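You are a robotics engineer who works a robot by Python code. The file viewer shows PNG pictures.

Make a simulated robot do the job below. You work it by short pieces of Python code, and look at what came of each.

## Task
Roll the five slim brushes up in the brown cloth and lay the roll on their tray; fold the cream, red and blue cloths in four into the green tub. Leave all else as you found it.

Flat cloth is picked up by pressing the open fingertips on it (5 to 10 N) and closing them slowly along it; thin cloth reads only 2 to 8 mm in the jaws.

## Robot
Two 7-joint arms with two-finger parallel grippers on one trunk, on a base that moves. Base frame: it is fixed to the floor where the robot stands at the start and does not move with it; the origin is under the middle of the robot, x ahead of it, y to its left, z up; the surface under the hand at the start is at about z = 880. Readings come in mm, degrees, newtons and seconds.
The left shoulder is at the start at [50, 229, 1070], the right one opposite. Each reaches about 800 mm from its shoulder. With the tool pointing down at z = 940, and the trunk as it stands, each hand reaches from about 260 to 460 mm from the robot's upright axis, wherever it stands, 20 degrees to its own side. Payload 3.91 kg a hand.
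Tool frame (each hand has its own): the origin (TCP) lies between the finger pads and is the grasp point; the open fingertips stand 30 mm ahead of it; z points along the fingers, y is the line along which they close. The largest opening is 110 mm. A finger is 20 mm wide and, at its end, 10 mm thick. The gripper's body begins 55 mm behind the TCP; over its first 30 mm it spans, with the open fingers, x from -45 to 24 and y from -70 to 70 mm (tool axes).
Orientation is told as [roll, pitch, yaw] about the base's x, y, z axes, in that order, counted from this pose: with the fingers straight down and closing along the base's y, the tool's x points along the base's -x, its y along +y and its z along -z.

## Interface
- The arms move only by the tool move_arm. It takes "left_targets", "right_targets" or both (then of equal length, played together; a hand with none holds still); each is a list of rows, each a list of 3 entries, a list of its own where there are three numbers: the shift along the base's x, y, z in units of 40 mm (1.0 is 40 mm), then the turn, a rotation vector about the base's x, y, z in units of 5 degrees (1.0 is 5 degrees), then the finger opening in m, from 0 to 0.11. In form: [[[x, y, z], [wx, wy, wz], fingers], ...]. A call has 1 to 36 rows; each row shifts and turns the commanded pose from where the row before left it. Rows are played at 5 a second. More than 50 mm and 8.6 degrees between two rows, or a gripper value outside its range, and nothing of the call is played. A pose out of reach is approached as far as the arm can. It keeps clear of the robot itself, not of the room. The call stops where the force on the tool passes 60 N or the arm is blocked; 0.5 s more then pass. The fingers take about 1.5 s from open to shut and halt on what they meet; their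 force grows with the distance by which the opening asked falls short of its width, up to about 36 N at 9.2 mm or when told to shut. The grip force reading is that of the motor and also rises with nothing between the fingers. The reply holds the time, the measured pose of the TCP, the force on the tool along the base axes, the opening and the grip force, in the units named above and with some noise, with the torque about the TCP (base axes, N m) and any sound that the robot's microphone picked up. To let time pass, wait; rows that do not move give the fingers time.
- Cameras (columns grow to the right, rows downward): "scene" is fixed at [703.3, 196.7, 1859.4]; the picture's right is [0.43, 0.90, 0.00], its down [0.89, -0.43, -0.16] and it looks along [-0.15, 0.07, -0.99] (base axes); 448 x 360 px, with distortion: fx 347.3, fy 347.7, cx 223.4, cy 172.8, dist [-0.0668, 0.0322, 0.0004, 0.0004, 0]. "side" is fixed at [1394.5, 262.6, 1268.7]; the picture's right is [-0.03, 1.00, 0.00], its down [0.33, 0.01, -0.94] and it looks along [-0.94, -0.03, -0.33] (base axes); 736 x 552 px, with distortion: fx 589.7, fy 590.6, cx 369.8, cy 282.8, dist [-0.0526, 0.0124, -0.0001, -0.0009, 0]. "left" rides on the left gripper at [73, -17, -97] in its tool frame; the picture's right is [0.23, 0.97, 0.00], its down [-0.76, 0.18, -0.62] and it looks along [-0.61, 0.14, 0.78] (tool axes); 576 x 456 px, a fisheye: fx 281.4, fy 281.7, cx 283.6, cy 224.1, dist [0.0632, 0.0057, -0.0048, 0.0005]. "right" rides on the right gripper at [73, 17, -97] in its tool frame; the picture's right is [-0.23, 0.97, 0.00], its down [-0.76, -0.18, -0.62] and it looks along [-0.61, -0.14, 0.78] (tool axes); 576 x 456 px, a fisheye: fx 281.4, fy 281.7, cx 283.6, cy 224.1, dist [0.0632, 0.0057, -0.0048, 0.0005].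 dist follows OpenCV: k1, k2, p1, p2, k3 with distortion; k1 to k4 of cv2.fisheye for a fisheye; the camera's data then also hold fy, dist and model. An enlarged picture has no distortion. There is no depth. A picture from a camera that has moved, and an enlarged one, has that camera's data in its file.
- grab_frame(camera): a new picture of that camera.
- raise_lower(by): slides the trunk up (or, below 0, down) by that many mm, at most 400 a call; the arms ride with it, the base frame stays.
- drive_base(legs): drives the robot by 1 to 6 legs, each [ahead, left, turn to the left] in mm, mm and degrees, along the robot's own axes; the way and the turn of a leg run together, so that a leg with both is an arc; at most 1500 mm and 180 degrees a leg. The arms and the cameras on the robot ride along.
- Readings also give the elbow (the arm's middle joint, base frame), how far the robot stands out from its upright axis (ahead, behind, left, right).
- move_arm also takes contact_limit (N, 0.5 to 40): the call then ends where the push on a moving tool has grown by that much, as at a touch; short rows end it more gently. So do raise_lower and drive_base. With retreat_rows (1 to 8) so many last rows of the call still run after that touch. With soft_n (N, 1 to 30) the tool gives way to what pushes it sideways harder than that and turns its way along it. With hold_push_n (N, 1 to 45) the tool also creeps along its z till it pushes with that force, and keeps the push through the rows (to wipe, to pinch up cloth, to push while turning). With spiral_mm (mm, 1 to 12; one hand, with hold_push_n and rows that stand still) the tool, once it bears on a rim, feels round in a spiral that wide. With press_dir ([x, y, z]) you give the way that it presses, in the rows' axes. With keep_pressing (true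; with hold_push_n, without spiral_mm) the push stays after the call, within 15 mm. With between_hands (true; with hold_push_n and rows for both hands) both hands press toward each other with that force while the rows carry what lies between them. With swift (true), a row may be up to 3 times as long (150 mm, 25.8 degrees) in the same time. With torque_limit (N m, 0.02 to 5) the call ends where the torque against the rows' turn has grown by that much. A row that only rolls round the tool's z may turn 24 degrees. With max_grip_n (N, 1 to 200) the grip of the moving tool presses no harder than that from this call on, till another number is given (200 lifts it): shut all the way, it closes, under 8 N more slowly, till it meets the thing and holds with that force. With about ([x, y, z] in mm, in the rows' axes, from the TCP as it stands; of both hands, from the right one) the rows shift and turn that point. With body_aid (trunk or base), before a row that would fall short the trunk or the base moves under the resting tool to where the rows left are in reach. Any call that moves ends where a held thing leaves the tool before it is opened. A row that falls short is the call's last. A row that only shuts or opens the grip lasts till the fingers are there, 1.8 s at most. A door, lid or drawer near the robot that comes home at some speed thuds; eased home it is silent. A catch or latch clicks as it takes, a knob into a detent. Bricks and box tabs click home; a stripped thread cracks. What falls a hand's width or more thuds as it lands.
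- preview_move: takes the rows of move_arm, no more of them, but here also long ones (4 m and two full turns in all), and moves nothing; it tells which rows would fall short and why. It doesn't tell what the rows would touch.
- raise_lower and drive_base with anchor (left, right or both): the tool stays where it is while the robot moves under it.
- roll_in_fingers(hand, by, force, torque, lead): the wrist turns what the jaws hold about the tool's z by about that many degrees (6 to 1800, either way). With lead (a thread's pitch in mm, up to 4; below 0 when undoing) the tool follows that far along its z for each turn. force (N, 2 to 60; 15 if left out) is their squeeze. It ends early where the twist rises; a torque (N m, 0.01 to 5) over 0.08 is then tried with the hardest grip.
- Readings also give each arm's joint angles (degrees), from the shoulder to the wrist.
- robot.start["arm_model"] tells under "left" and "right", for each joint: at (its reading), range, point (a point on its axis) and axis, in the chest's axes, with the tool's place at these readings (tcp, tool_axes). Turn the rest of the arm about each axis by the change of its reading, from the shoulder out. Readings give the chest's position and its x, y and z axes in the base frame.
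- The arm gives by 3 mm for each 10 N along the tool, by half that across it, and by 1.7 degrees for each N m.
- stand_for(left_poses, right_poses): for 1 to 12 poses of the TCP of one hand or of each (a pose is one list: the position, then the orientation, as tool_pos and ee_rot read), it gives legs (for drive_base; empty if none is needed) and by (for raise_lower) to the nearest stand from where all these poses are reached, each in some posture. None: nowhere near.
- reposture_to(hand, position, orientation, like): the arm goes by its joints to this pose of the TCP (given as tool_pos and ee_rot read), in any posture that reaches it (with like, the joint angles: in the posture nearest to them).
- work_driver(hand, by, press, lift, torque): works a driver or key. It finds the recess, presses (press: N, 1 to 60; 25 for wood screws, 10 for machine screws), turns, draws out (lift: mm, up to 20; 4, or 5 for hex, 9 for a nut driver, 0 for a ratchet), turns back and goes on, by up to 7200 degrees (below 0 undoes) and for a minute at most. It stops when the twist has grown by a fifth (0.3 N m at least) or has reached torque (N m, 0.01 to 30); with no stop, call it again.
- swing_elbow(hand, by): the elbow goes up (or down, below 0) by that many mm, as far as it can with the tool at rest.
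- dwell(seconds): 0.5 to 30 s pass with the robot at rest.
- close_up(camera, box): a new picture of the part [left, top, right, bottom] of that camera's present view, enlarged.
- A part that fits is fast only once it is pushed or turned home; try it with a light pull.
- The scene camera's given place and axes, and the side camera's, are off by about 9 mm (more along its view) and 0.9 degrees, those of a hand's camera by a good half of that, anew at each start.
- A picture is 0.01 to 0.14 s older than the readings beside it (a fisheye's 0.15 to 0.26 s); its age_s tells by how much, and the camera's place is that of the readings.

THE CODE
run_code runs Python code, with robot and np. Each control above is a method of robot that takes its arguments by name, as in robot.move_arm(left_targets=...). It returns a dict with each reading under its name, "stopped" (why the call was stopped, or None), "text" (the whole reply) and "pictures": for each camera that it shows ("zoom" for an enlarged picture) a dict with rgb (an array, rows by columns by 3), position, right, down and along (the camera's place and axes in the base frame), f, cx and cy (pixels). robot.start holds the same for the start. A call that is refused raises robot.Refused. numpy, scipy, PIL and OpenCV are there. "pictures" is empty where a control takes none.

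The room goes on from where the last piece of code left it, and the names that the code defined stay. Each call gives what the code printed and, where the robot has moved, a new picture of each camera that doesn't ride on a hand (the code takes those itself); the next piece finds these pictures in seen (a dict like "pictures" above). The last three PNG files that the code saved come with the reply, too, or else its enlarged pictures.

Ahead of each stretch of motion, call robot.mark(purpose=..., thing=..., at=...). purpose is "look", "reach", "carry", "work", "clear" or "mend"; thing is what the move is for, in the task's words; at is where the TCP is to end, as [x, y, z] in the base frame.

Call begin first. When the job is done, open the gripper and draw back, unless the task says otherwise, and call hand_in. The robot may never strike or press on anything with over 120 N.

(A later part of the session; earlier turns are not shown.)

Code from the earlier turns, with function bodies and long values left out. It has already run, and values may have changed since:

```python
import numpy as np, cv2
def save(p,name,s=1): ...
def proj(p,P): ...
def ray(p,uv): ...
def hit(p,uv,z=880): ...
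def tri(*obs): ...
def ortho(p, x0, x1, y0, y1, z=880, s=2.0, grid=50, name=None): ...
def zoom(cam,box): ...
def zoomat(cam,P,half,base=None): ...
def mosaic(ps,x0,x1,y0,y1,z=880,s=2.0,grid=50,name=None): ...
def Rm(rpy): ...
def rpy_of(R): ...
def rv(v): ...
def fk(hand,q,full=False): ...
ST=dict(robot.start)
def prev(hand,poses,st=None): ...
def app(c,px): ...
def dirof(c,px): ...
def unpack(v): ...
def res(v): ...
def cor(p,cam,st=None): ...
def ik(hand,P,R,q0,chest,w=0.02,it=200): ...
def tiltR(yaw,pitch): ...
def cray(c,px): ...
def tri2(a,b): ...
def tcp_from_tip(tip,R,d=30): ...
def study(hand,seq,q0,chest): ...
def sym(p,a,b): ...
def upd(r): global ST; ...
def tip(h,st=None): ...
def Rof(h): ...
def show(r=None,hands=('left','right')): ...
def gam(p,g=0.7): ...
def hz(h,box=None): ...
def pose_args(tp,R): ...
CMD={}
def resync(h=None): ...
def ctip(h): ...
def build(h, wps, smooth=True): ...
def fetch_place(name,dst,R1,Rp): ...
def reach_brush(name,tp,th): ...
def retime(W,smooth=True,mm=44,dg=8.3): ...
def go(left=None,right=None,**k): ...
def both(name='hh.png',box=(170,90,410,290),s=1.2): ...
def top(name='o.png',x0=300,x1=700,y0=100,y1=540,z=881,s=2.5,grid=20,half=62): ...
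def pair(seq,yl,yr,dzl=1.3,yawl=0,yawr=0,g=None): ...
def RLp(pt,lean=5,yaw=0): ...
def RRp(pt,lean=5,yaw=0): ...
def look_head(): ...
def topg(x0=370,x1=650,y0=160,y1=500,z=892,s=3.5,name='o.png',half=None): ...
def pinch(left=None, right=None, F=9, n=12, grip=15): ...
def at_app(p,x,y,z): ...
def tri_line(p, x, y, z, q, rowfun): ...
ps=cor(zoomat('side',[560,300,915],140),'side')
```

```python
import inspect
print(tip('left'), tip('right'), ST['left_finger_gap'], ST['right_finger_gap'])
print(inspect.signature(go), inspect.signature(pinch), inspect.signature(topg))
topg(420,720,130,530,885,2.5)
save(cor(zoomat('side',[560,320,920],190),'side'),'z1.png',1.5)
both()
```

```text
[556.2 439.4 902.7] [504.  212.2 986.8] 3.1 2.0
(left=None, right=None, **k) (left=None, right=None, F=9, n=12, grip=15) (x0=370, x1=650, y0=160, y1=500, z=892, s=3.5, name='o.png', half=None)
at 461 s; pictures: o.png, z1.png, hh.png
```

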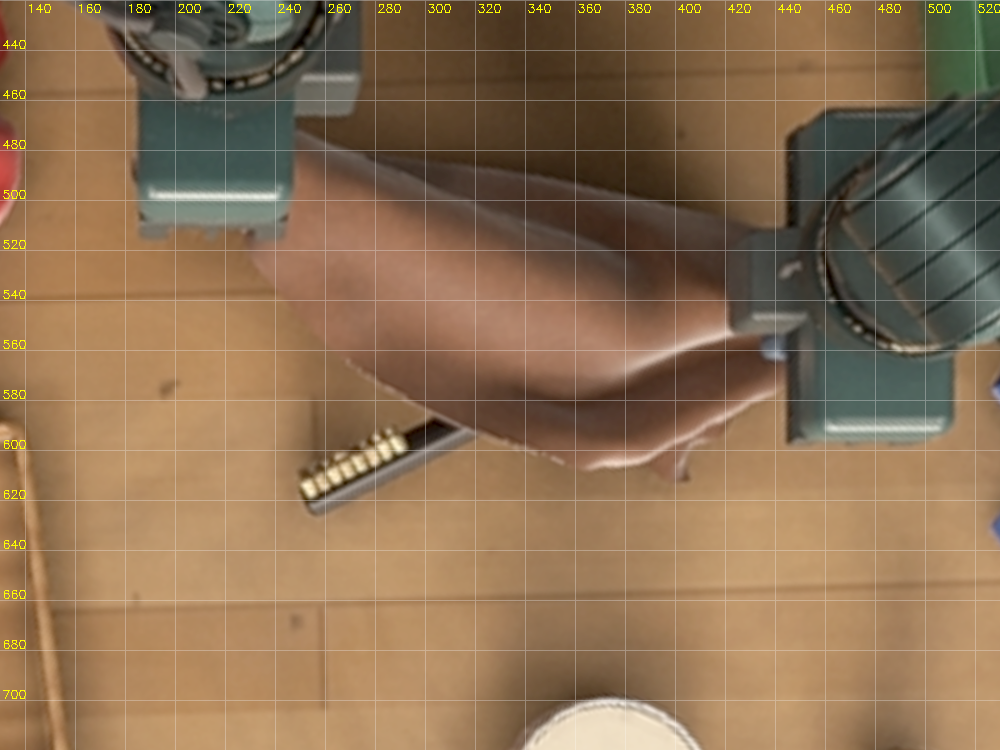

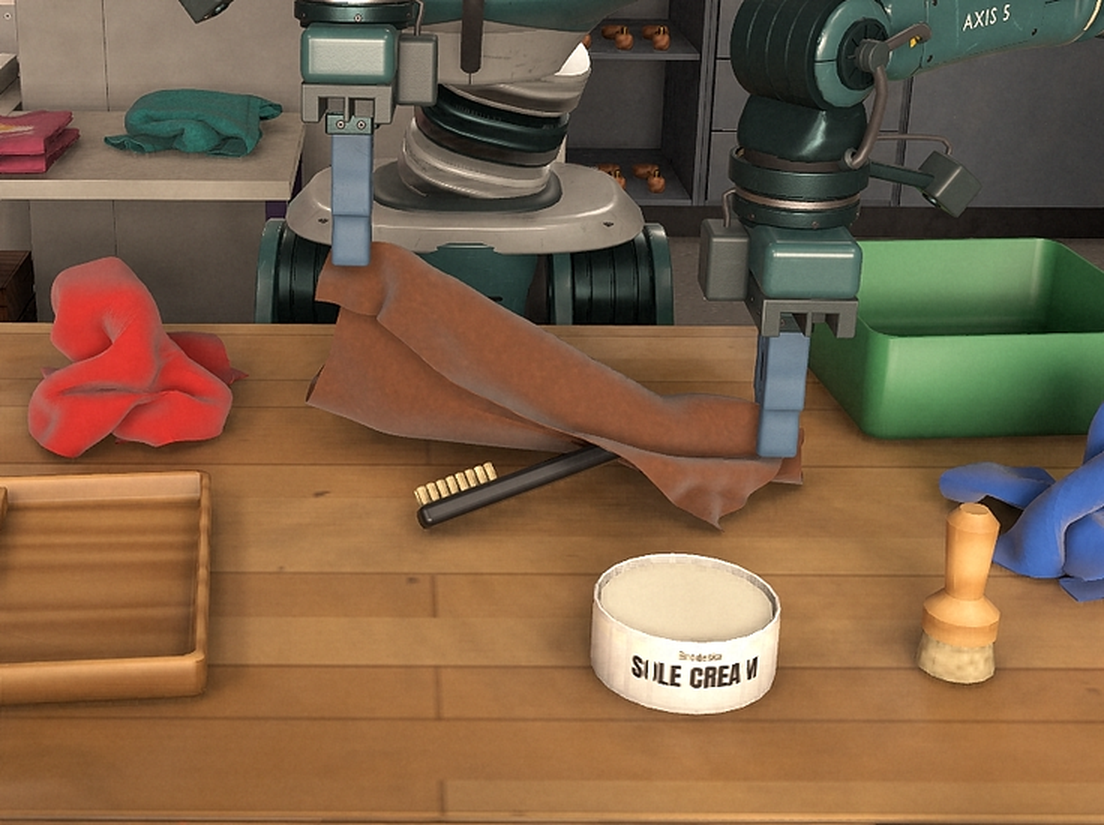

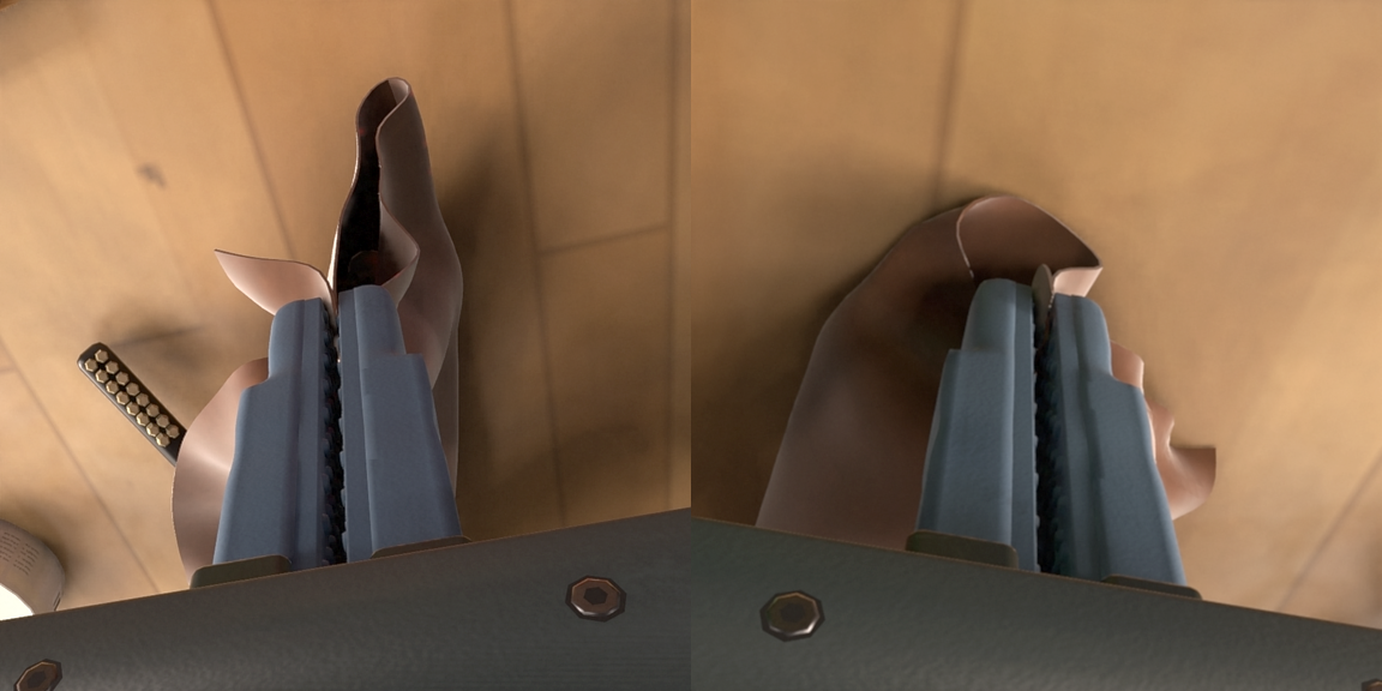

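```python
robot.mark(purpose='mend', thing='brown cloth', at=[568,192,922])
print(CMD['left'][2], CMD['right'][2])
r=go(right=[((503,200,958),RRp(-3,0),0,5),((530,195,945),RRp(0,0),0,4),((556,192,922),RRp(0,0),0,4),((566,192,893),RRp(0,0),0,5)])
topg(420,720,130,530,885,2.5)
save(cor(zoomat('side',[560,320,900],190),'side'),'z1.png',1.5)
both()
```

```text
0.0 0.0
t 464.4 stopped: None {}
  right tip [565.2 190.4 888.1] rot [-0.1, 0.0, 89.8] F [-0.2, 0.6, 0.4] gap 2.0 grip 36.3 q [ 81  22 -86  78  82 -88 -34]
at 464 s; pictures: scene, side, o.png, z1.png, hh.png
```

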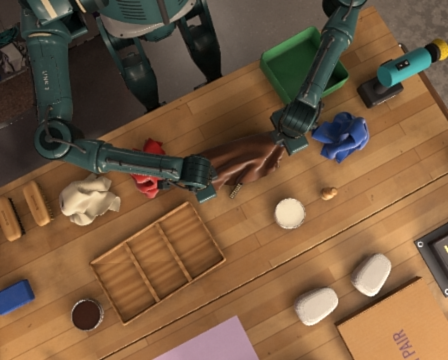

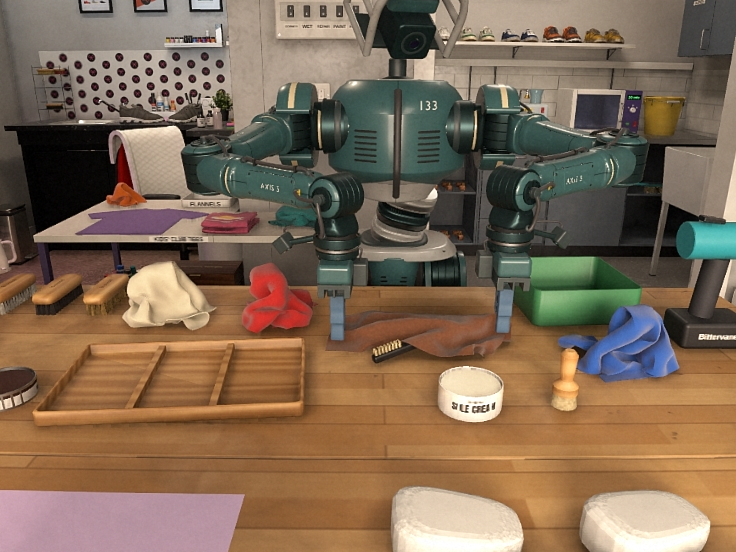

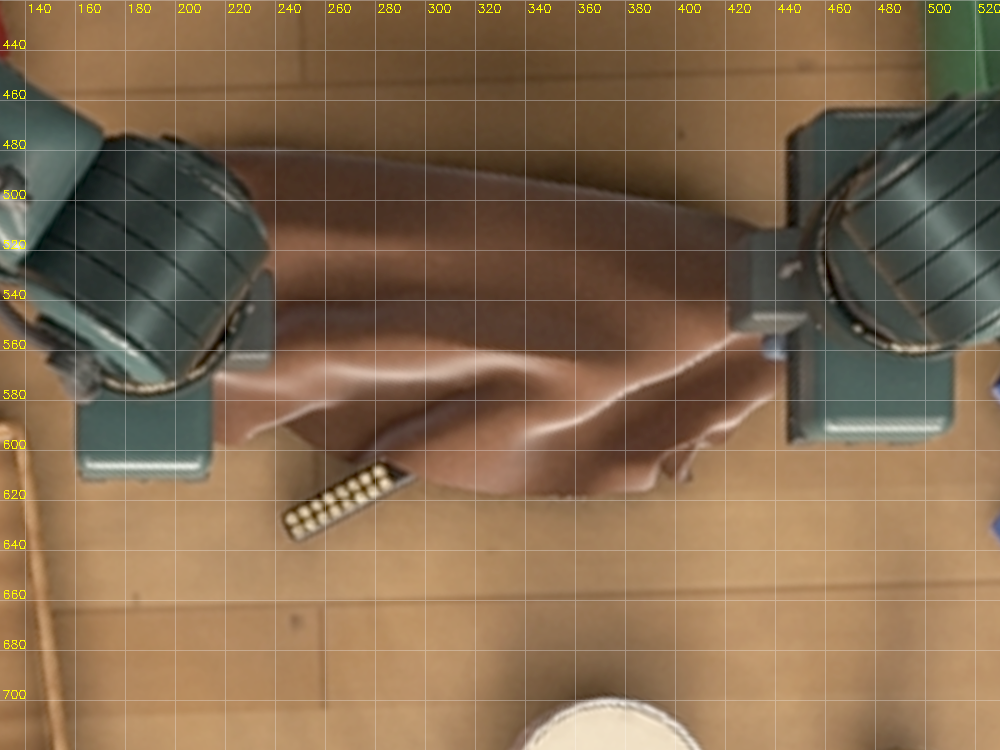

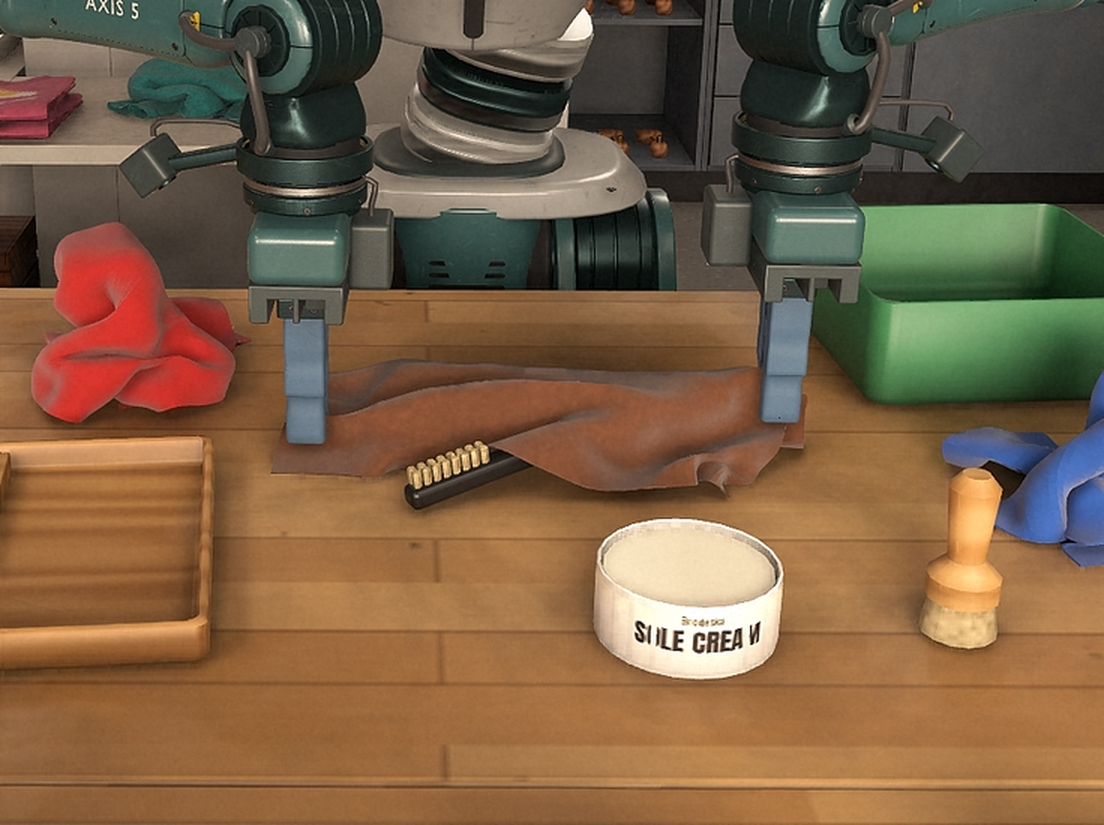

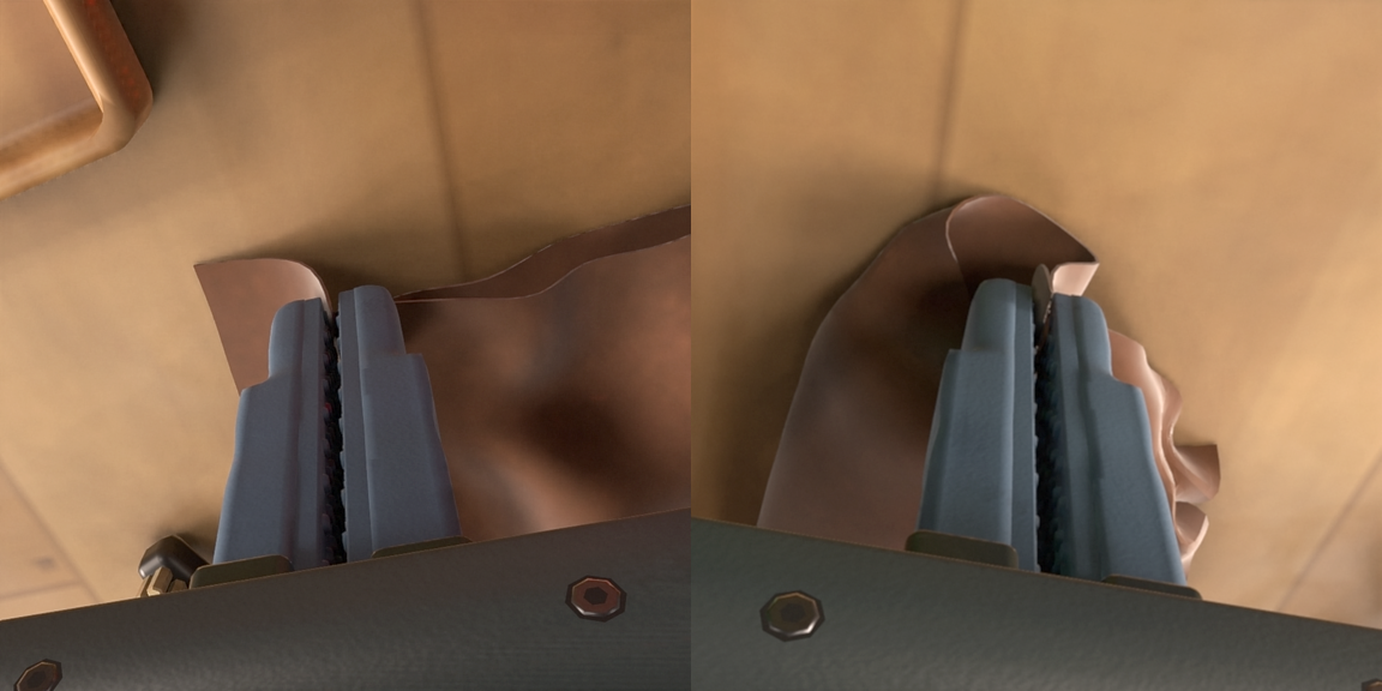

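```python
resync(); CMD['left'][2]=0; CMD['right'][2]=0
robot.mark(purpose='mend', thing='brown cloth', at=[565,190,920])
r=go(right=[((565,190,890),None,26,4)])
p=hz('right')
save(p,'a.png',2)
save(cor(zoomat('side',[560,230,890],90),'side'),'z1.png',1.5)
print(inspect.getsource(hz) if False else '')
```

```text
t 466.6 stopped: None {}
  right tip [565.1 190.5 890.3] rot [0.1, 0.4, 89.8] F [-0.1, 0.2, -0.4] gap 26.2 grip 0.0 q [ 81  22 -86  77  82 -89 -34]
at 467 s; pictures: scene, side, a.png, z1.png
```

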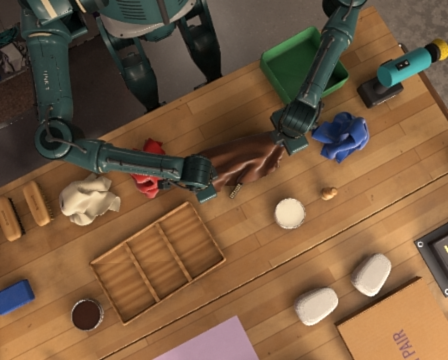

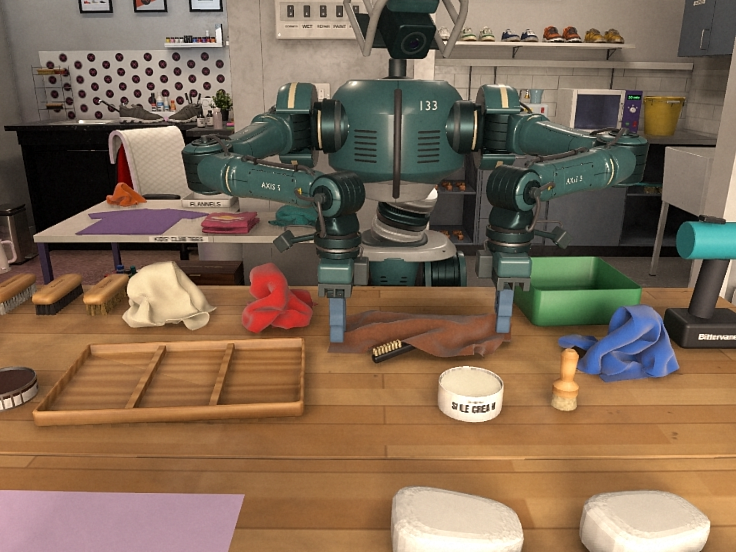

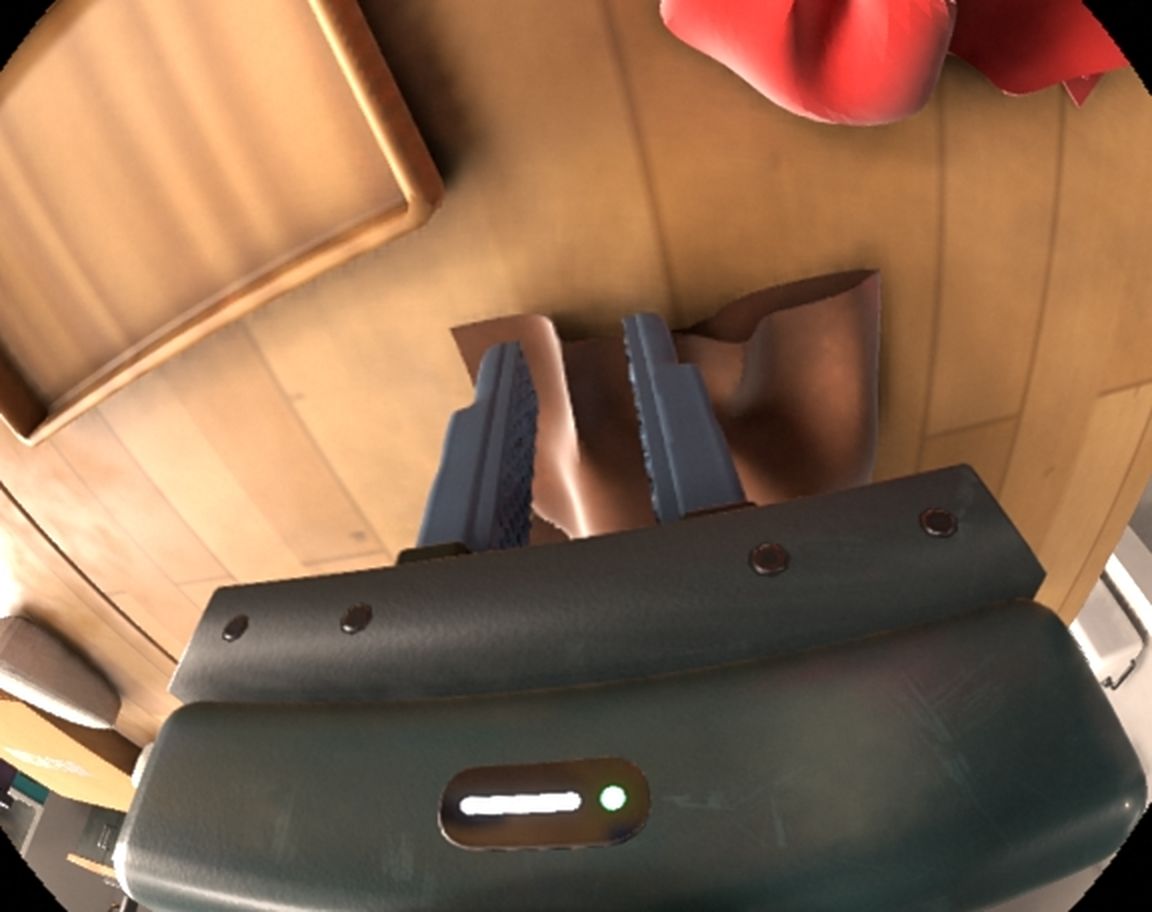

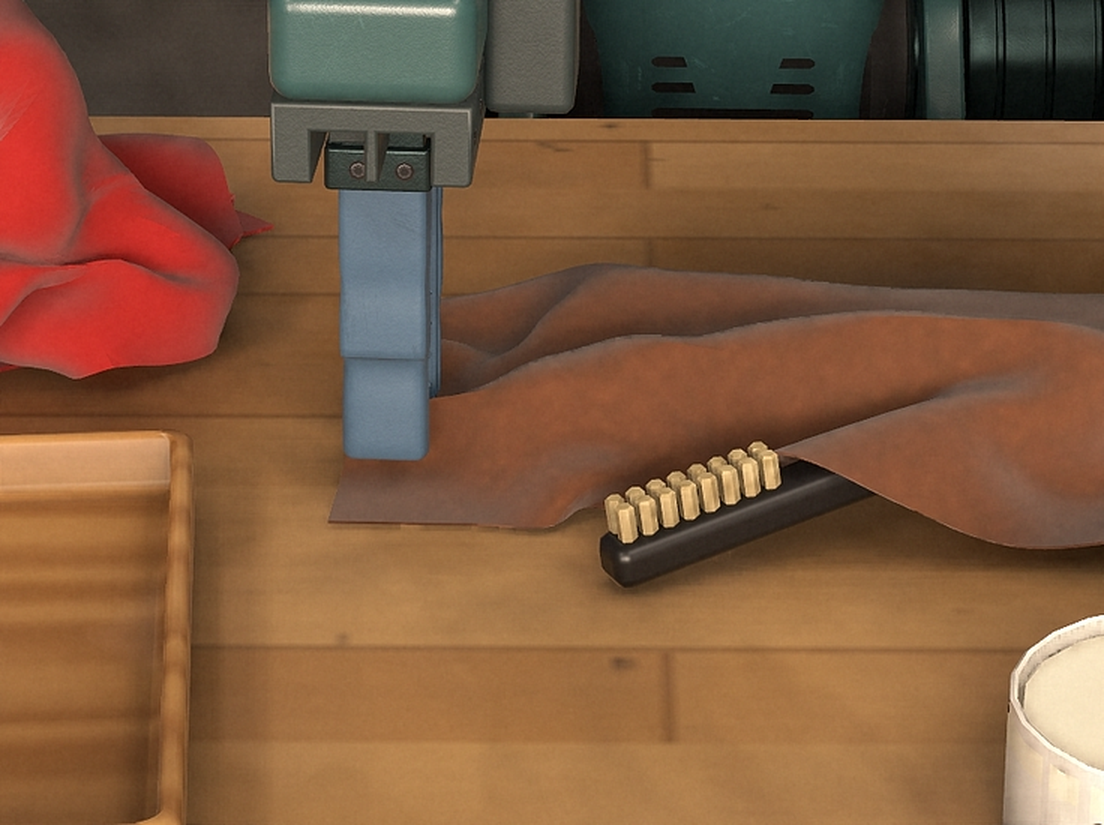

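```python
p=hz('right',[210,110,360,230])
save(p,'a.png',1.6)
p2=hz('right',[300,100,460,240])
save(p2,'b.png',1.6)
print(p['rgb'].shape)
```

```text
(576, 576, 3)
at 467 s; pictures: a.png, b.png
```

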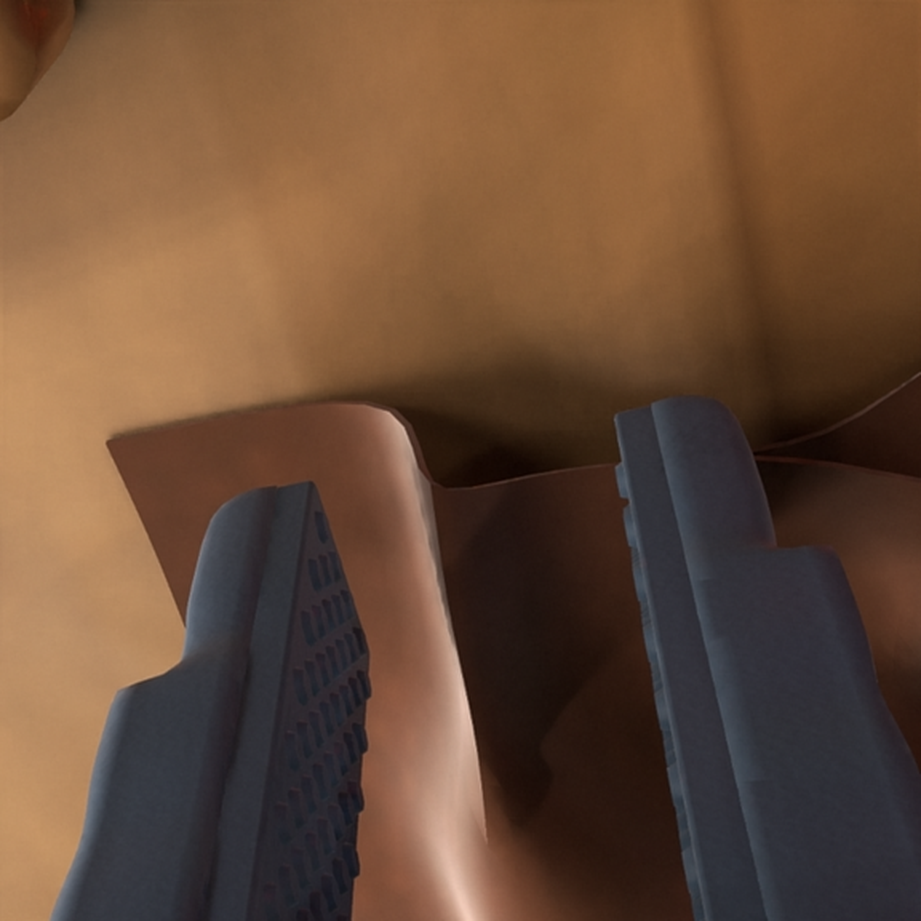

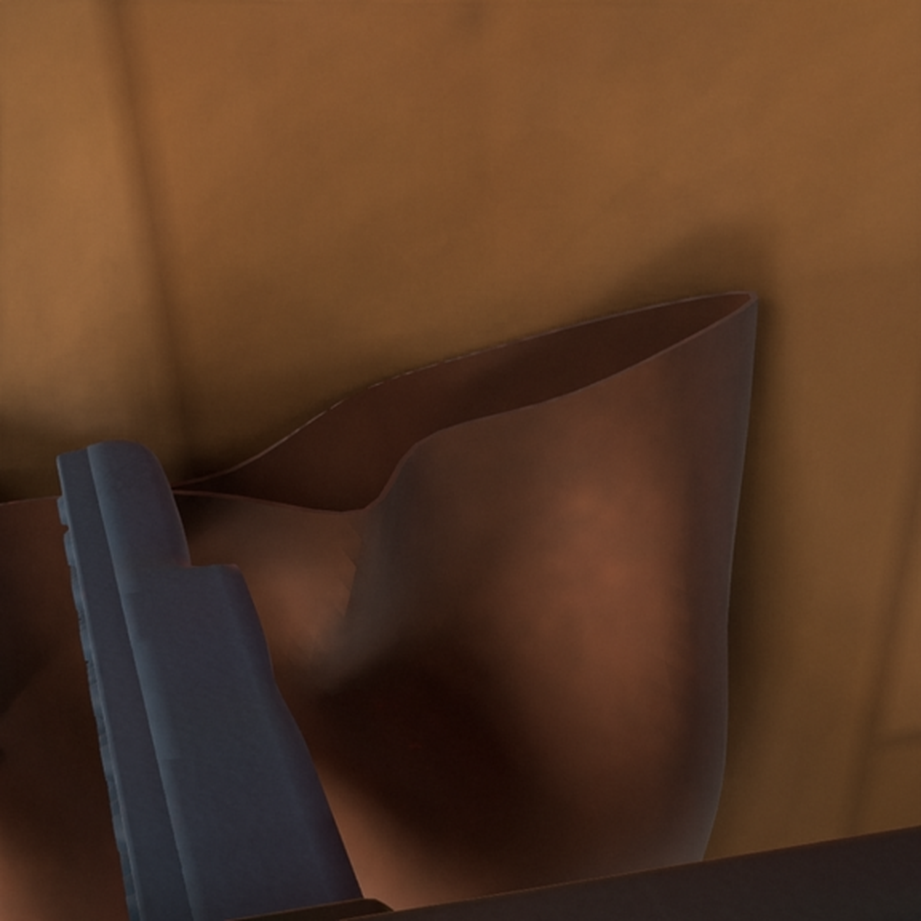

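```python
def H(p,uv,z,sc=1.6): return np.round(hit(p,(uv[0]/sc,uv[1]/sc),z),1)
for nm,uv,zs in [('corner',(107,441),[880.5]),('apex',(385,408),[888,893,898]),('valley',(440,488),[881,885]),('edge',(610,466),[882,886]),('tipF',(315,483),[890]),('tipR',(617,414),[890])]:
    print(nm,[H(p,uv,z) for z in zs])
for nm,uv,zs in [('strip in',(180,484),[880]),('strip',(340,402),[880]),('fold',(752,295),[882,886]),('top',(365,508),[884,888])]:
    print(nm,[H(p2,uv,z) for z in zs])
ps=cor(zoomat('side',[570,200,890],50),'side'); save(ps,'z1.png',1.5)
```

```text
corner [array([599. , 178.1, 880.5])]
apex [array([571.6, 177.9, 888. ]), array([570.9, 175.7, 893. ]), array([570.2, 173.5, 898. ])]
valley [array([569.6, 190.2, 881. ]), array([569.1, 188.2, 885. ])]
edge [array([553.2, 191.3, 882. ]), array([553.2, 189.3, 886. ])]
tipF [array([579.3, 182.5, 890. ])]
tipR [array([551.7, 182.5, 890. ])]
strip in [array([538.6, 194.1, 880. ])]
strip [array([520.1, 188.5, 880. ])]
fold [array([478., 186., 882.]), array([480.1, 184.1, 886. ])]
top [array([518.8, 200.1, 884. ]), array([519.8, 197.7, 888. ])]
at 467 s; pictures: z1.png
```

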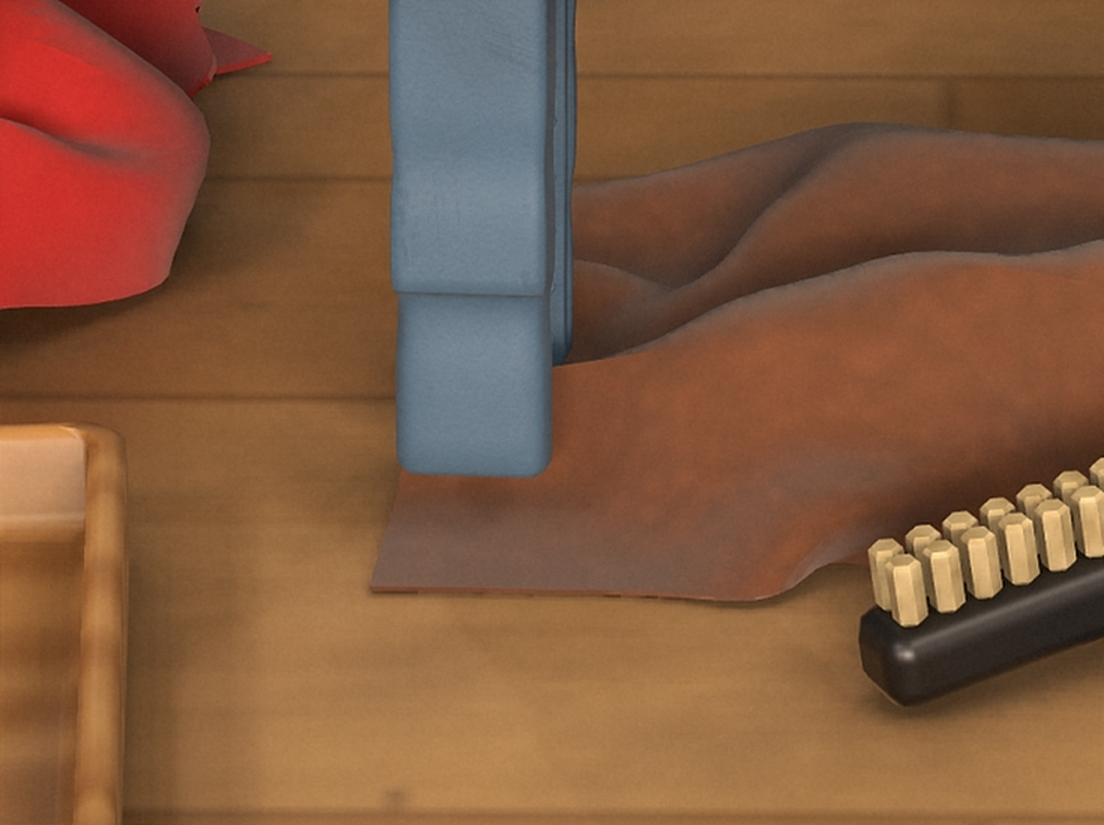

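```python
robot.mark(purpose='mend', thing='brown cloth', at=[571,183,911])
r=go(right=[((571,183,889),None,28,2),((571,183,881.3),None,28,2),((571,183,881.3),None,0,1)])
if ST['right_finger_gap']>0.5:
    r=go(right=[((562,186,912),None,0,4)])
p=hz('right')
save(p,'a.png',2)
save(cor(zoomat('side',[560,230,890],90),'side'),'z1.png',1.5)
```

```text
t 468.5 stopped: None {}
  right tip [571.  183.5 881.3] rot [0.1, 0.4, 89.8] F [0.3, -0.2, -0.1] gap 1.7 grip 36.1 q [ 80  22 -87  76  81 -88 -36]
t 469.9 stopped: None {}
  right tip [561.9 186.3 912.3] rot [0.1, 0.4, 89.8] F [0.5, 0.0, -0.3] gap 1.7 grip 35.8 q [ 82  23 -85  79  83 -91 -33]
at 470 s; pictures: scene, side, a.png, z1.png
```

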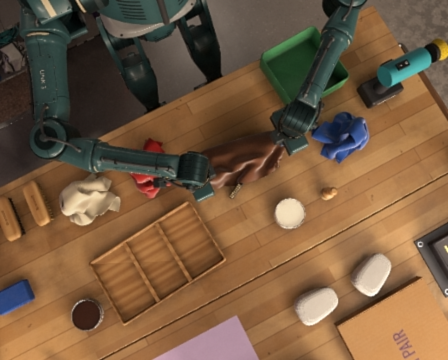

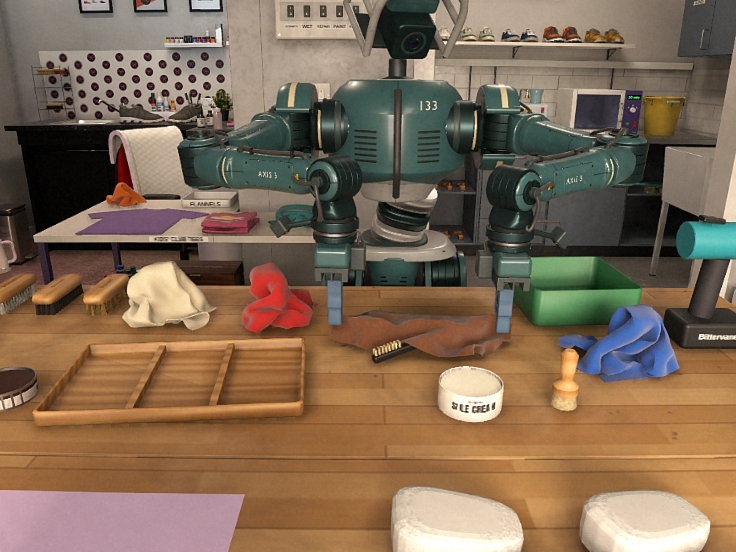

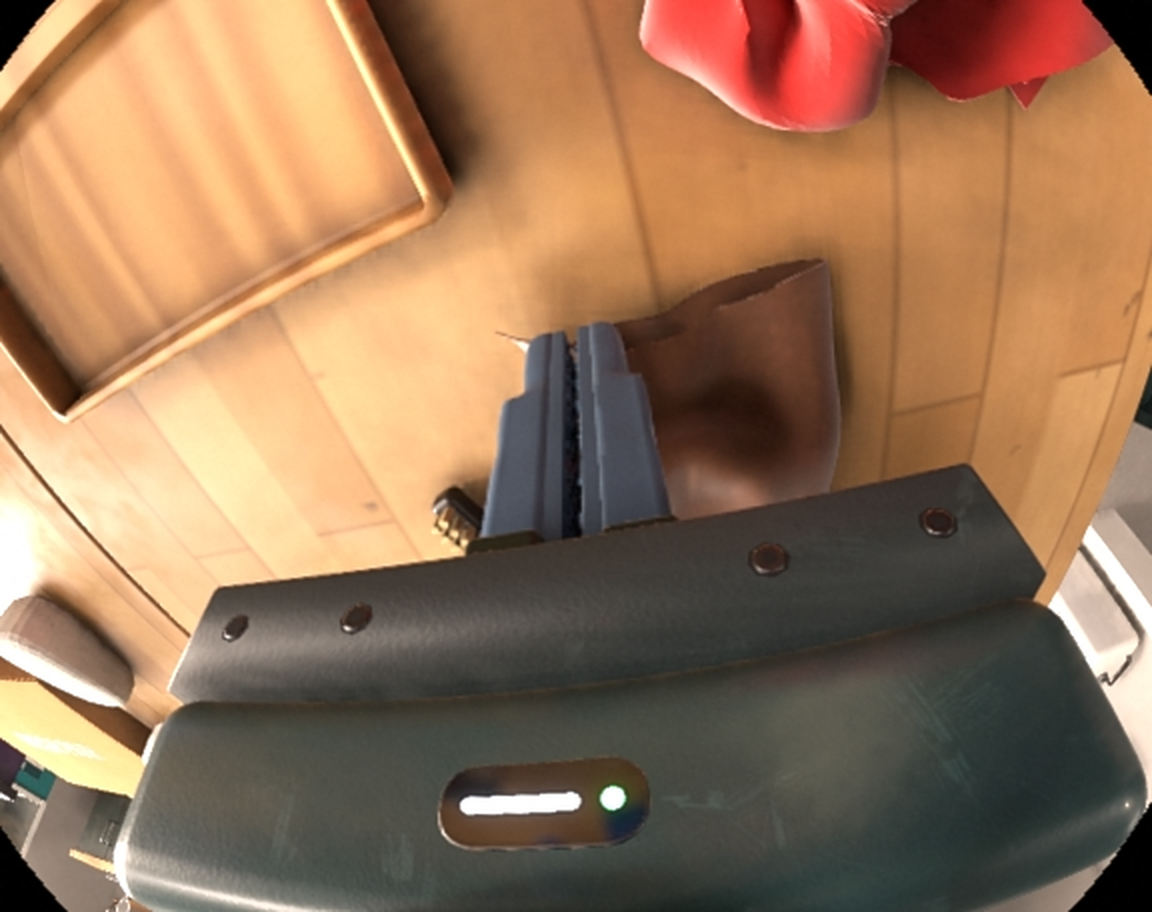

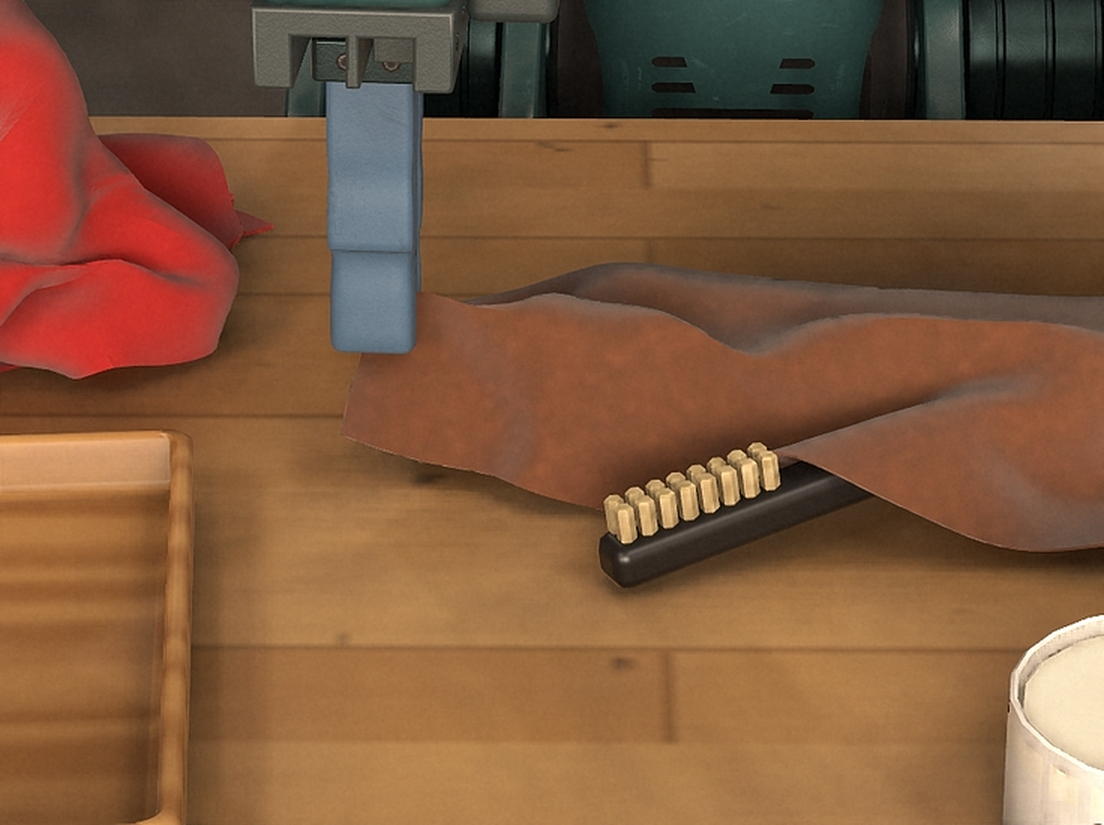

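```python
robot.mark(purpose='mend', thing='brown cloth', at=[470,215,1000])
r=go(right=[((530,195,955),None,0,4),((470,215,970),None,0,5)])
topg(420,720,130,530,885,2.5)
save(cor(zoomat('side',[540,300,900],150),'side'),'z1.png',1.5)
save(hz('right'),'a.png',2)
```

```text
t 472.2 stopped: None {}
  right tip [470.1 214.9 969.8] rot [0.4, 0.2, 89.8] F [0.0, 0.2, -0.2] gap 1.7 grip 36.1 q [ 87  26 -82 101  89 -98 -15]
at 473 s; pictures: scene, side, o.png, z1.png, a.png
```

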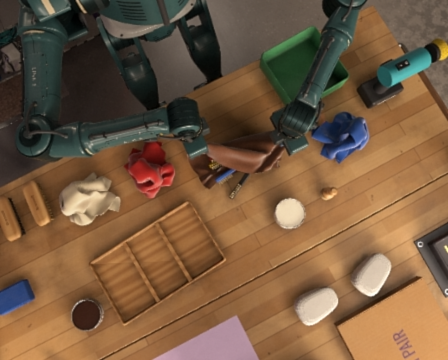

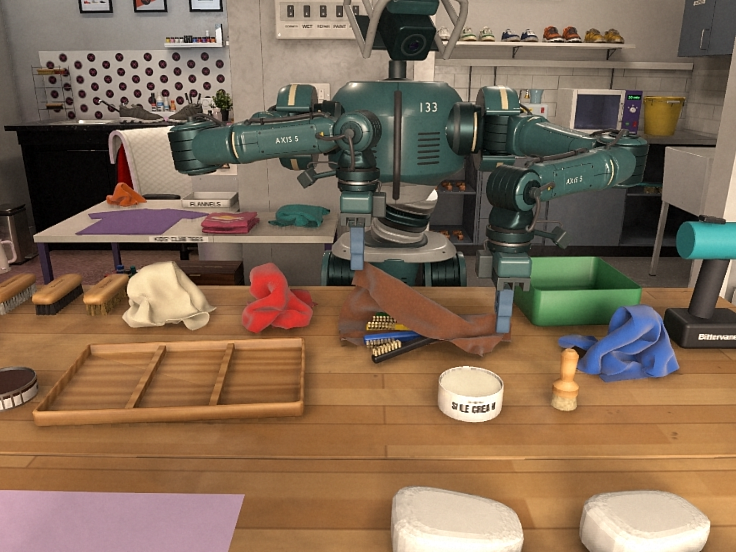

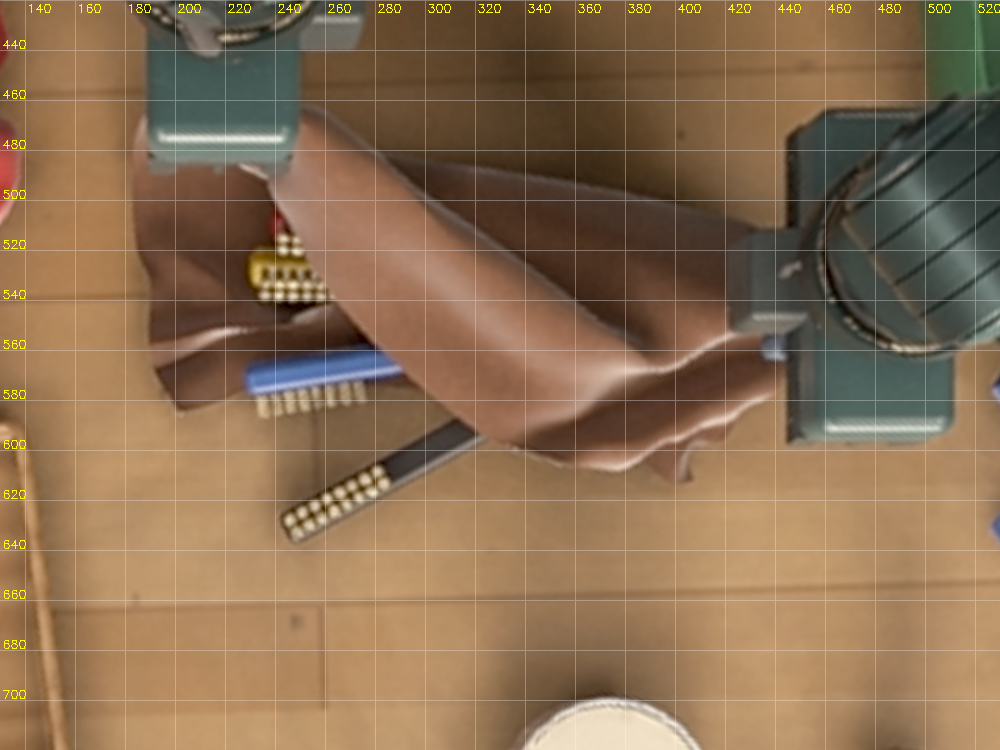

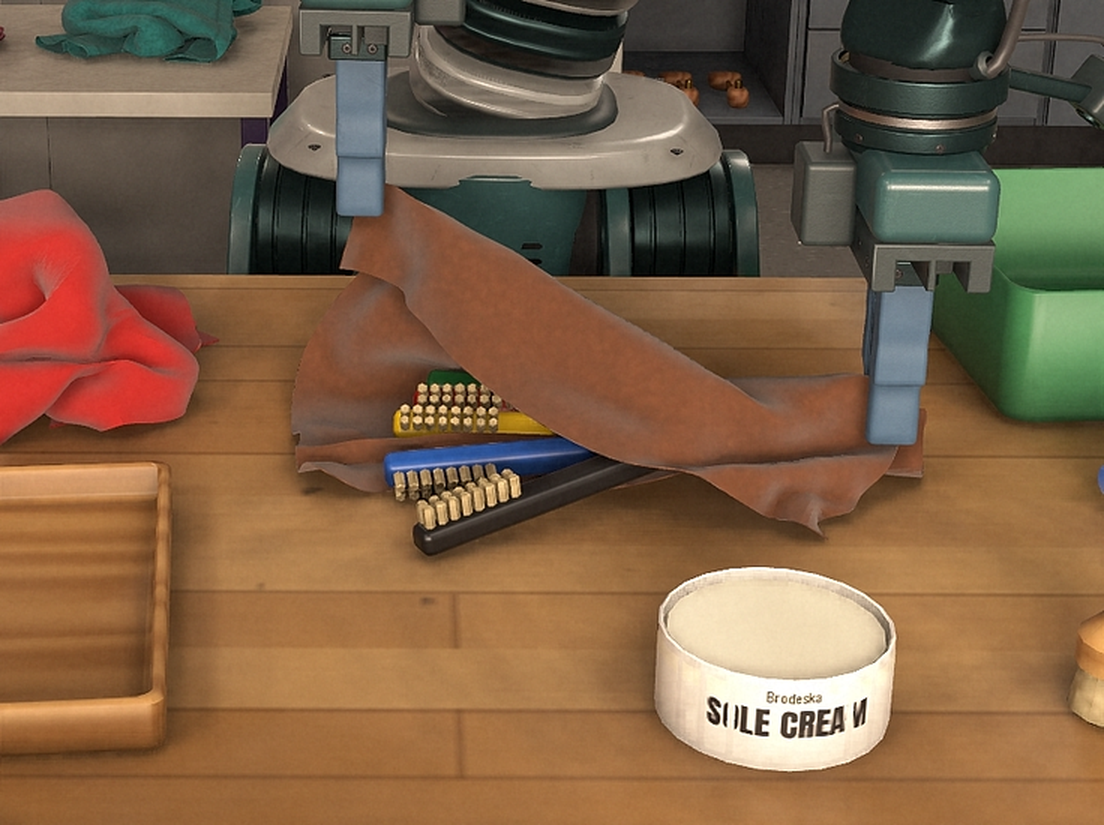

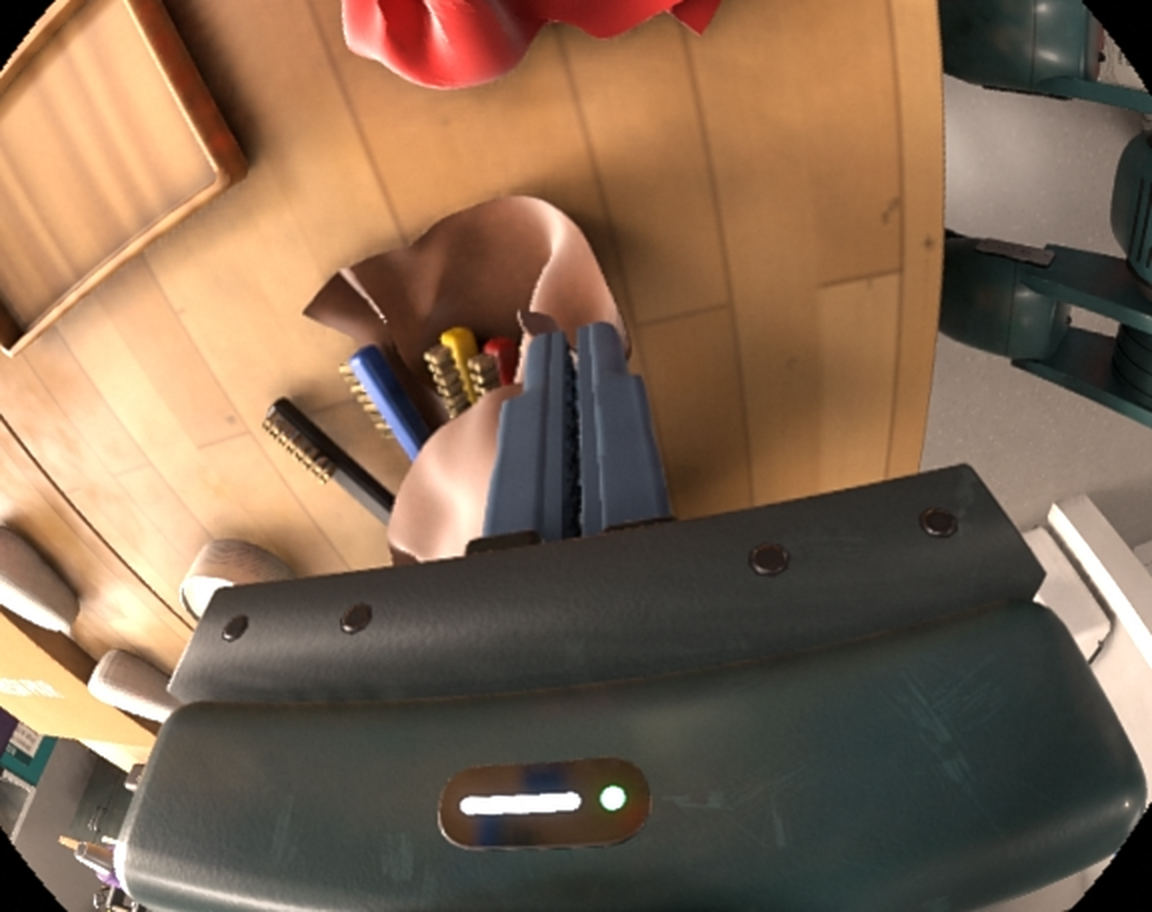

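```python
robot.mark(purpose='mend', thing='brown cloth', at=[405,240,920])
r=go(right=[((425,232,945),None,0,4),((402,240,892),None,0,5),((402,240,890),None,24,2),((420,235,950),None,30,4)])
topg(370,670,130,530,885,2.5)
save(cor(zoomat('side',[520,300,890],130),'side'),'z1.png',1.5)
save(hz('right'),'a.png',2)
```

```text
t 476.6 stopped: None {}
  right tip [420.5 235.2 950.5] rot [0.2, 0.0, 89.7] F [-0.1, -0.3, -0.5] gap 29.8 grip 0.0 q [ 83  25 -83 110  86 -96  -4]
at 477 s; pictures: scene, side, o.png, z1.png, a.png
```

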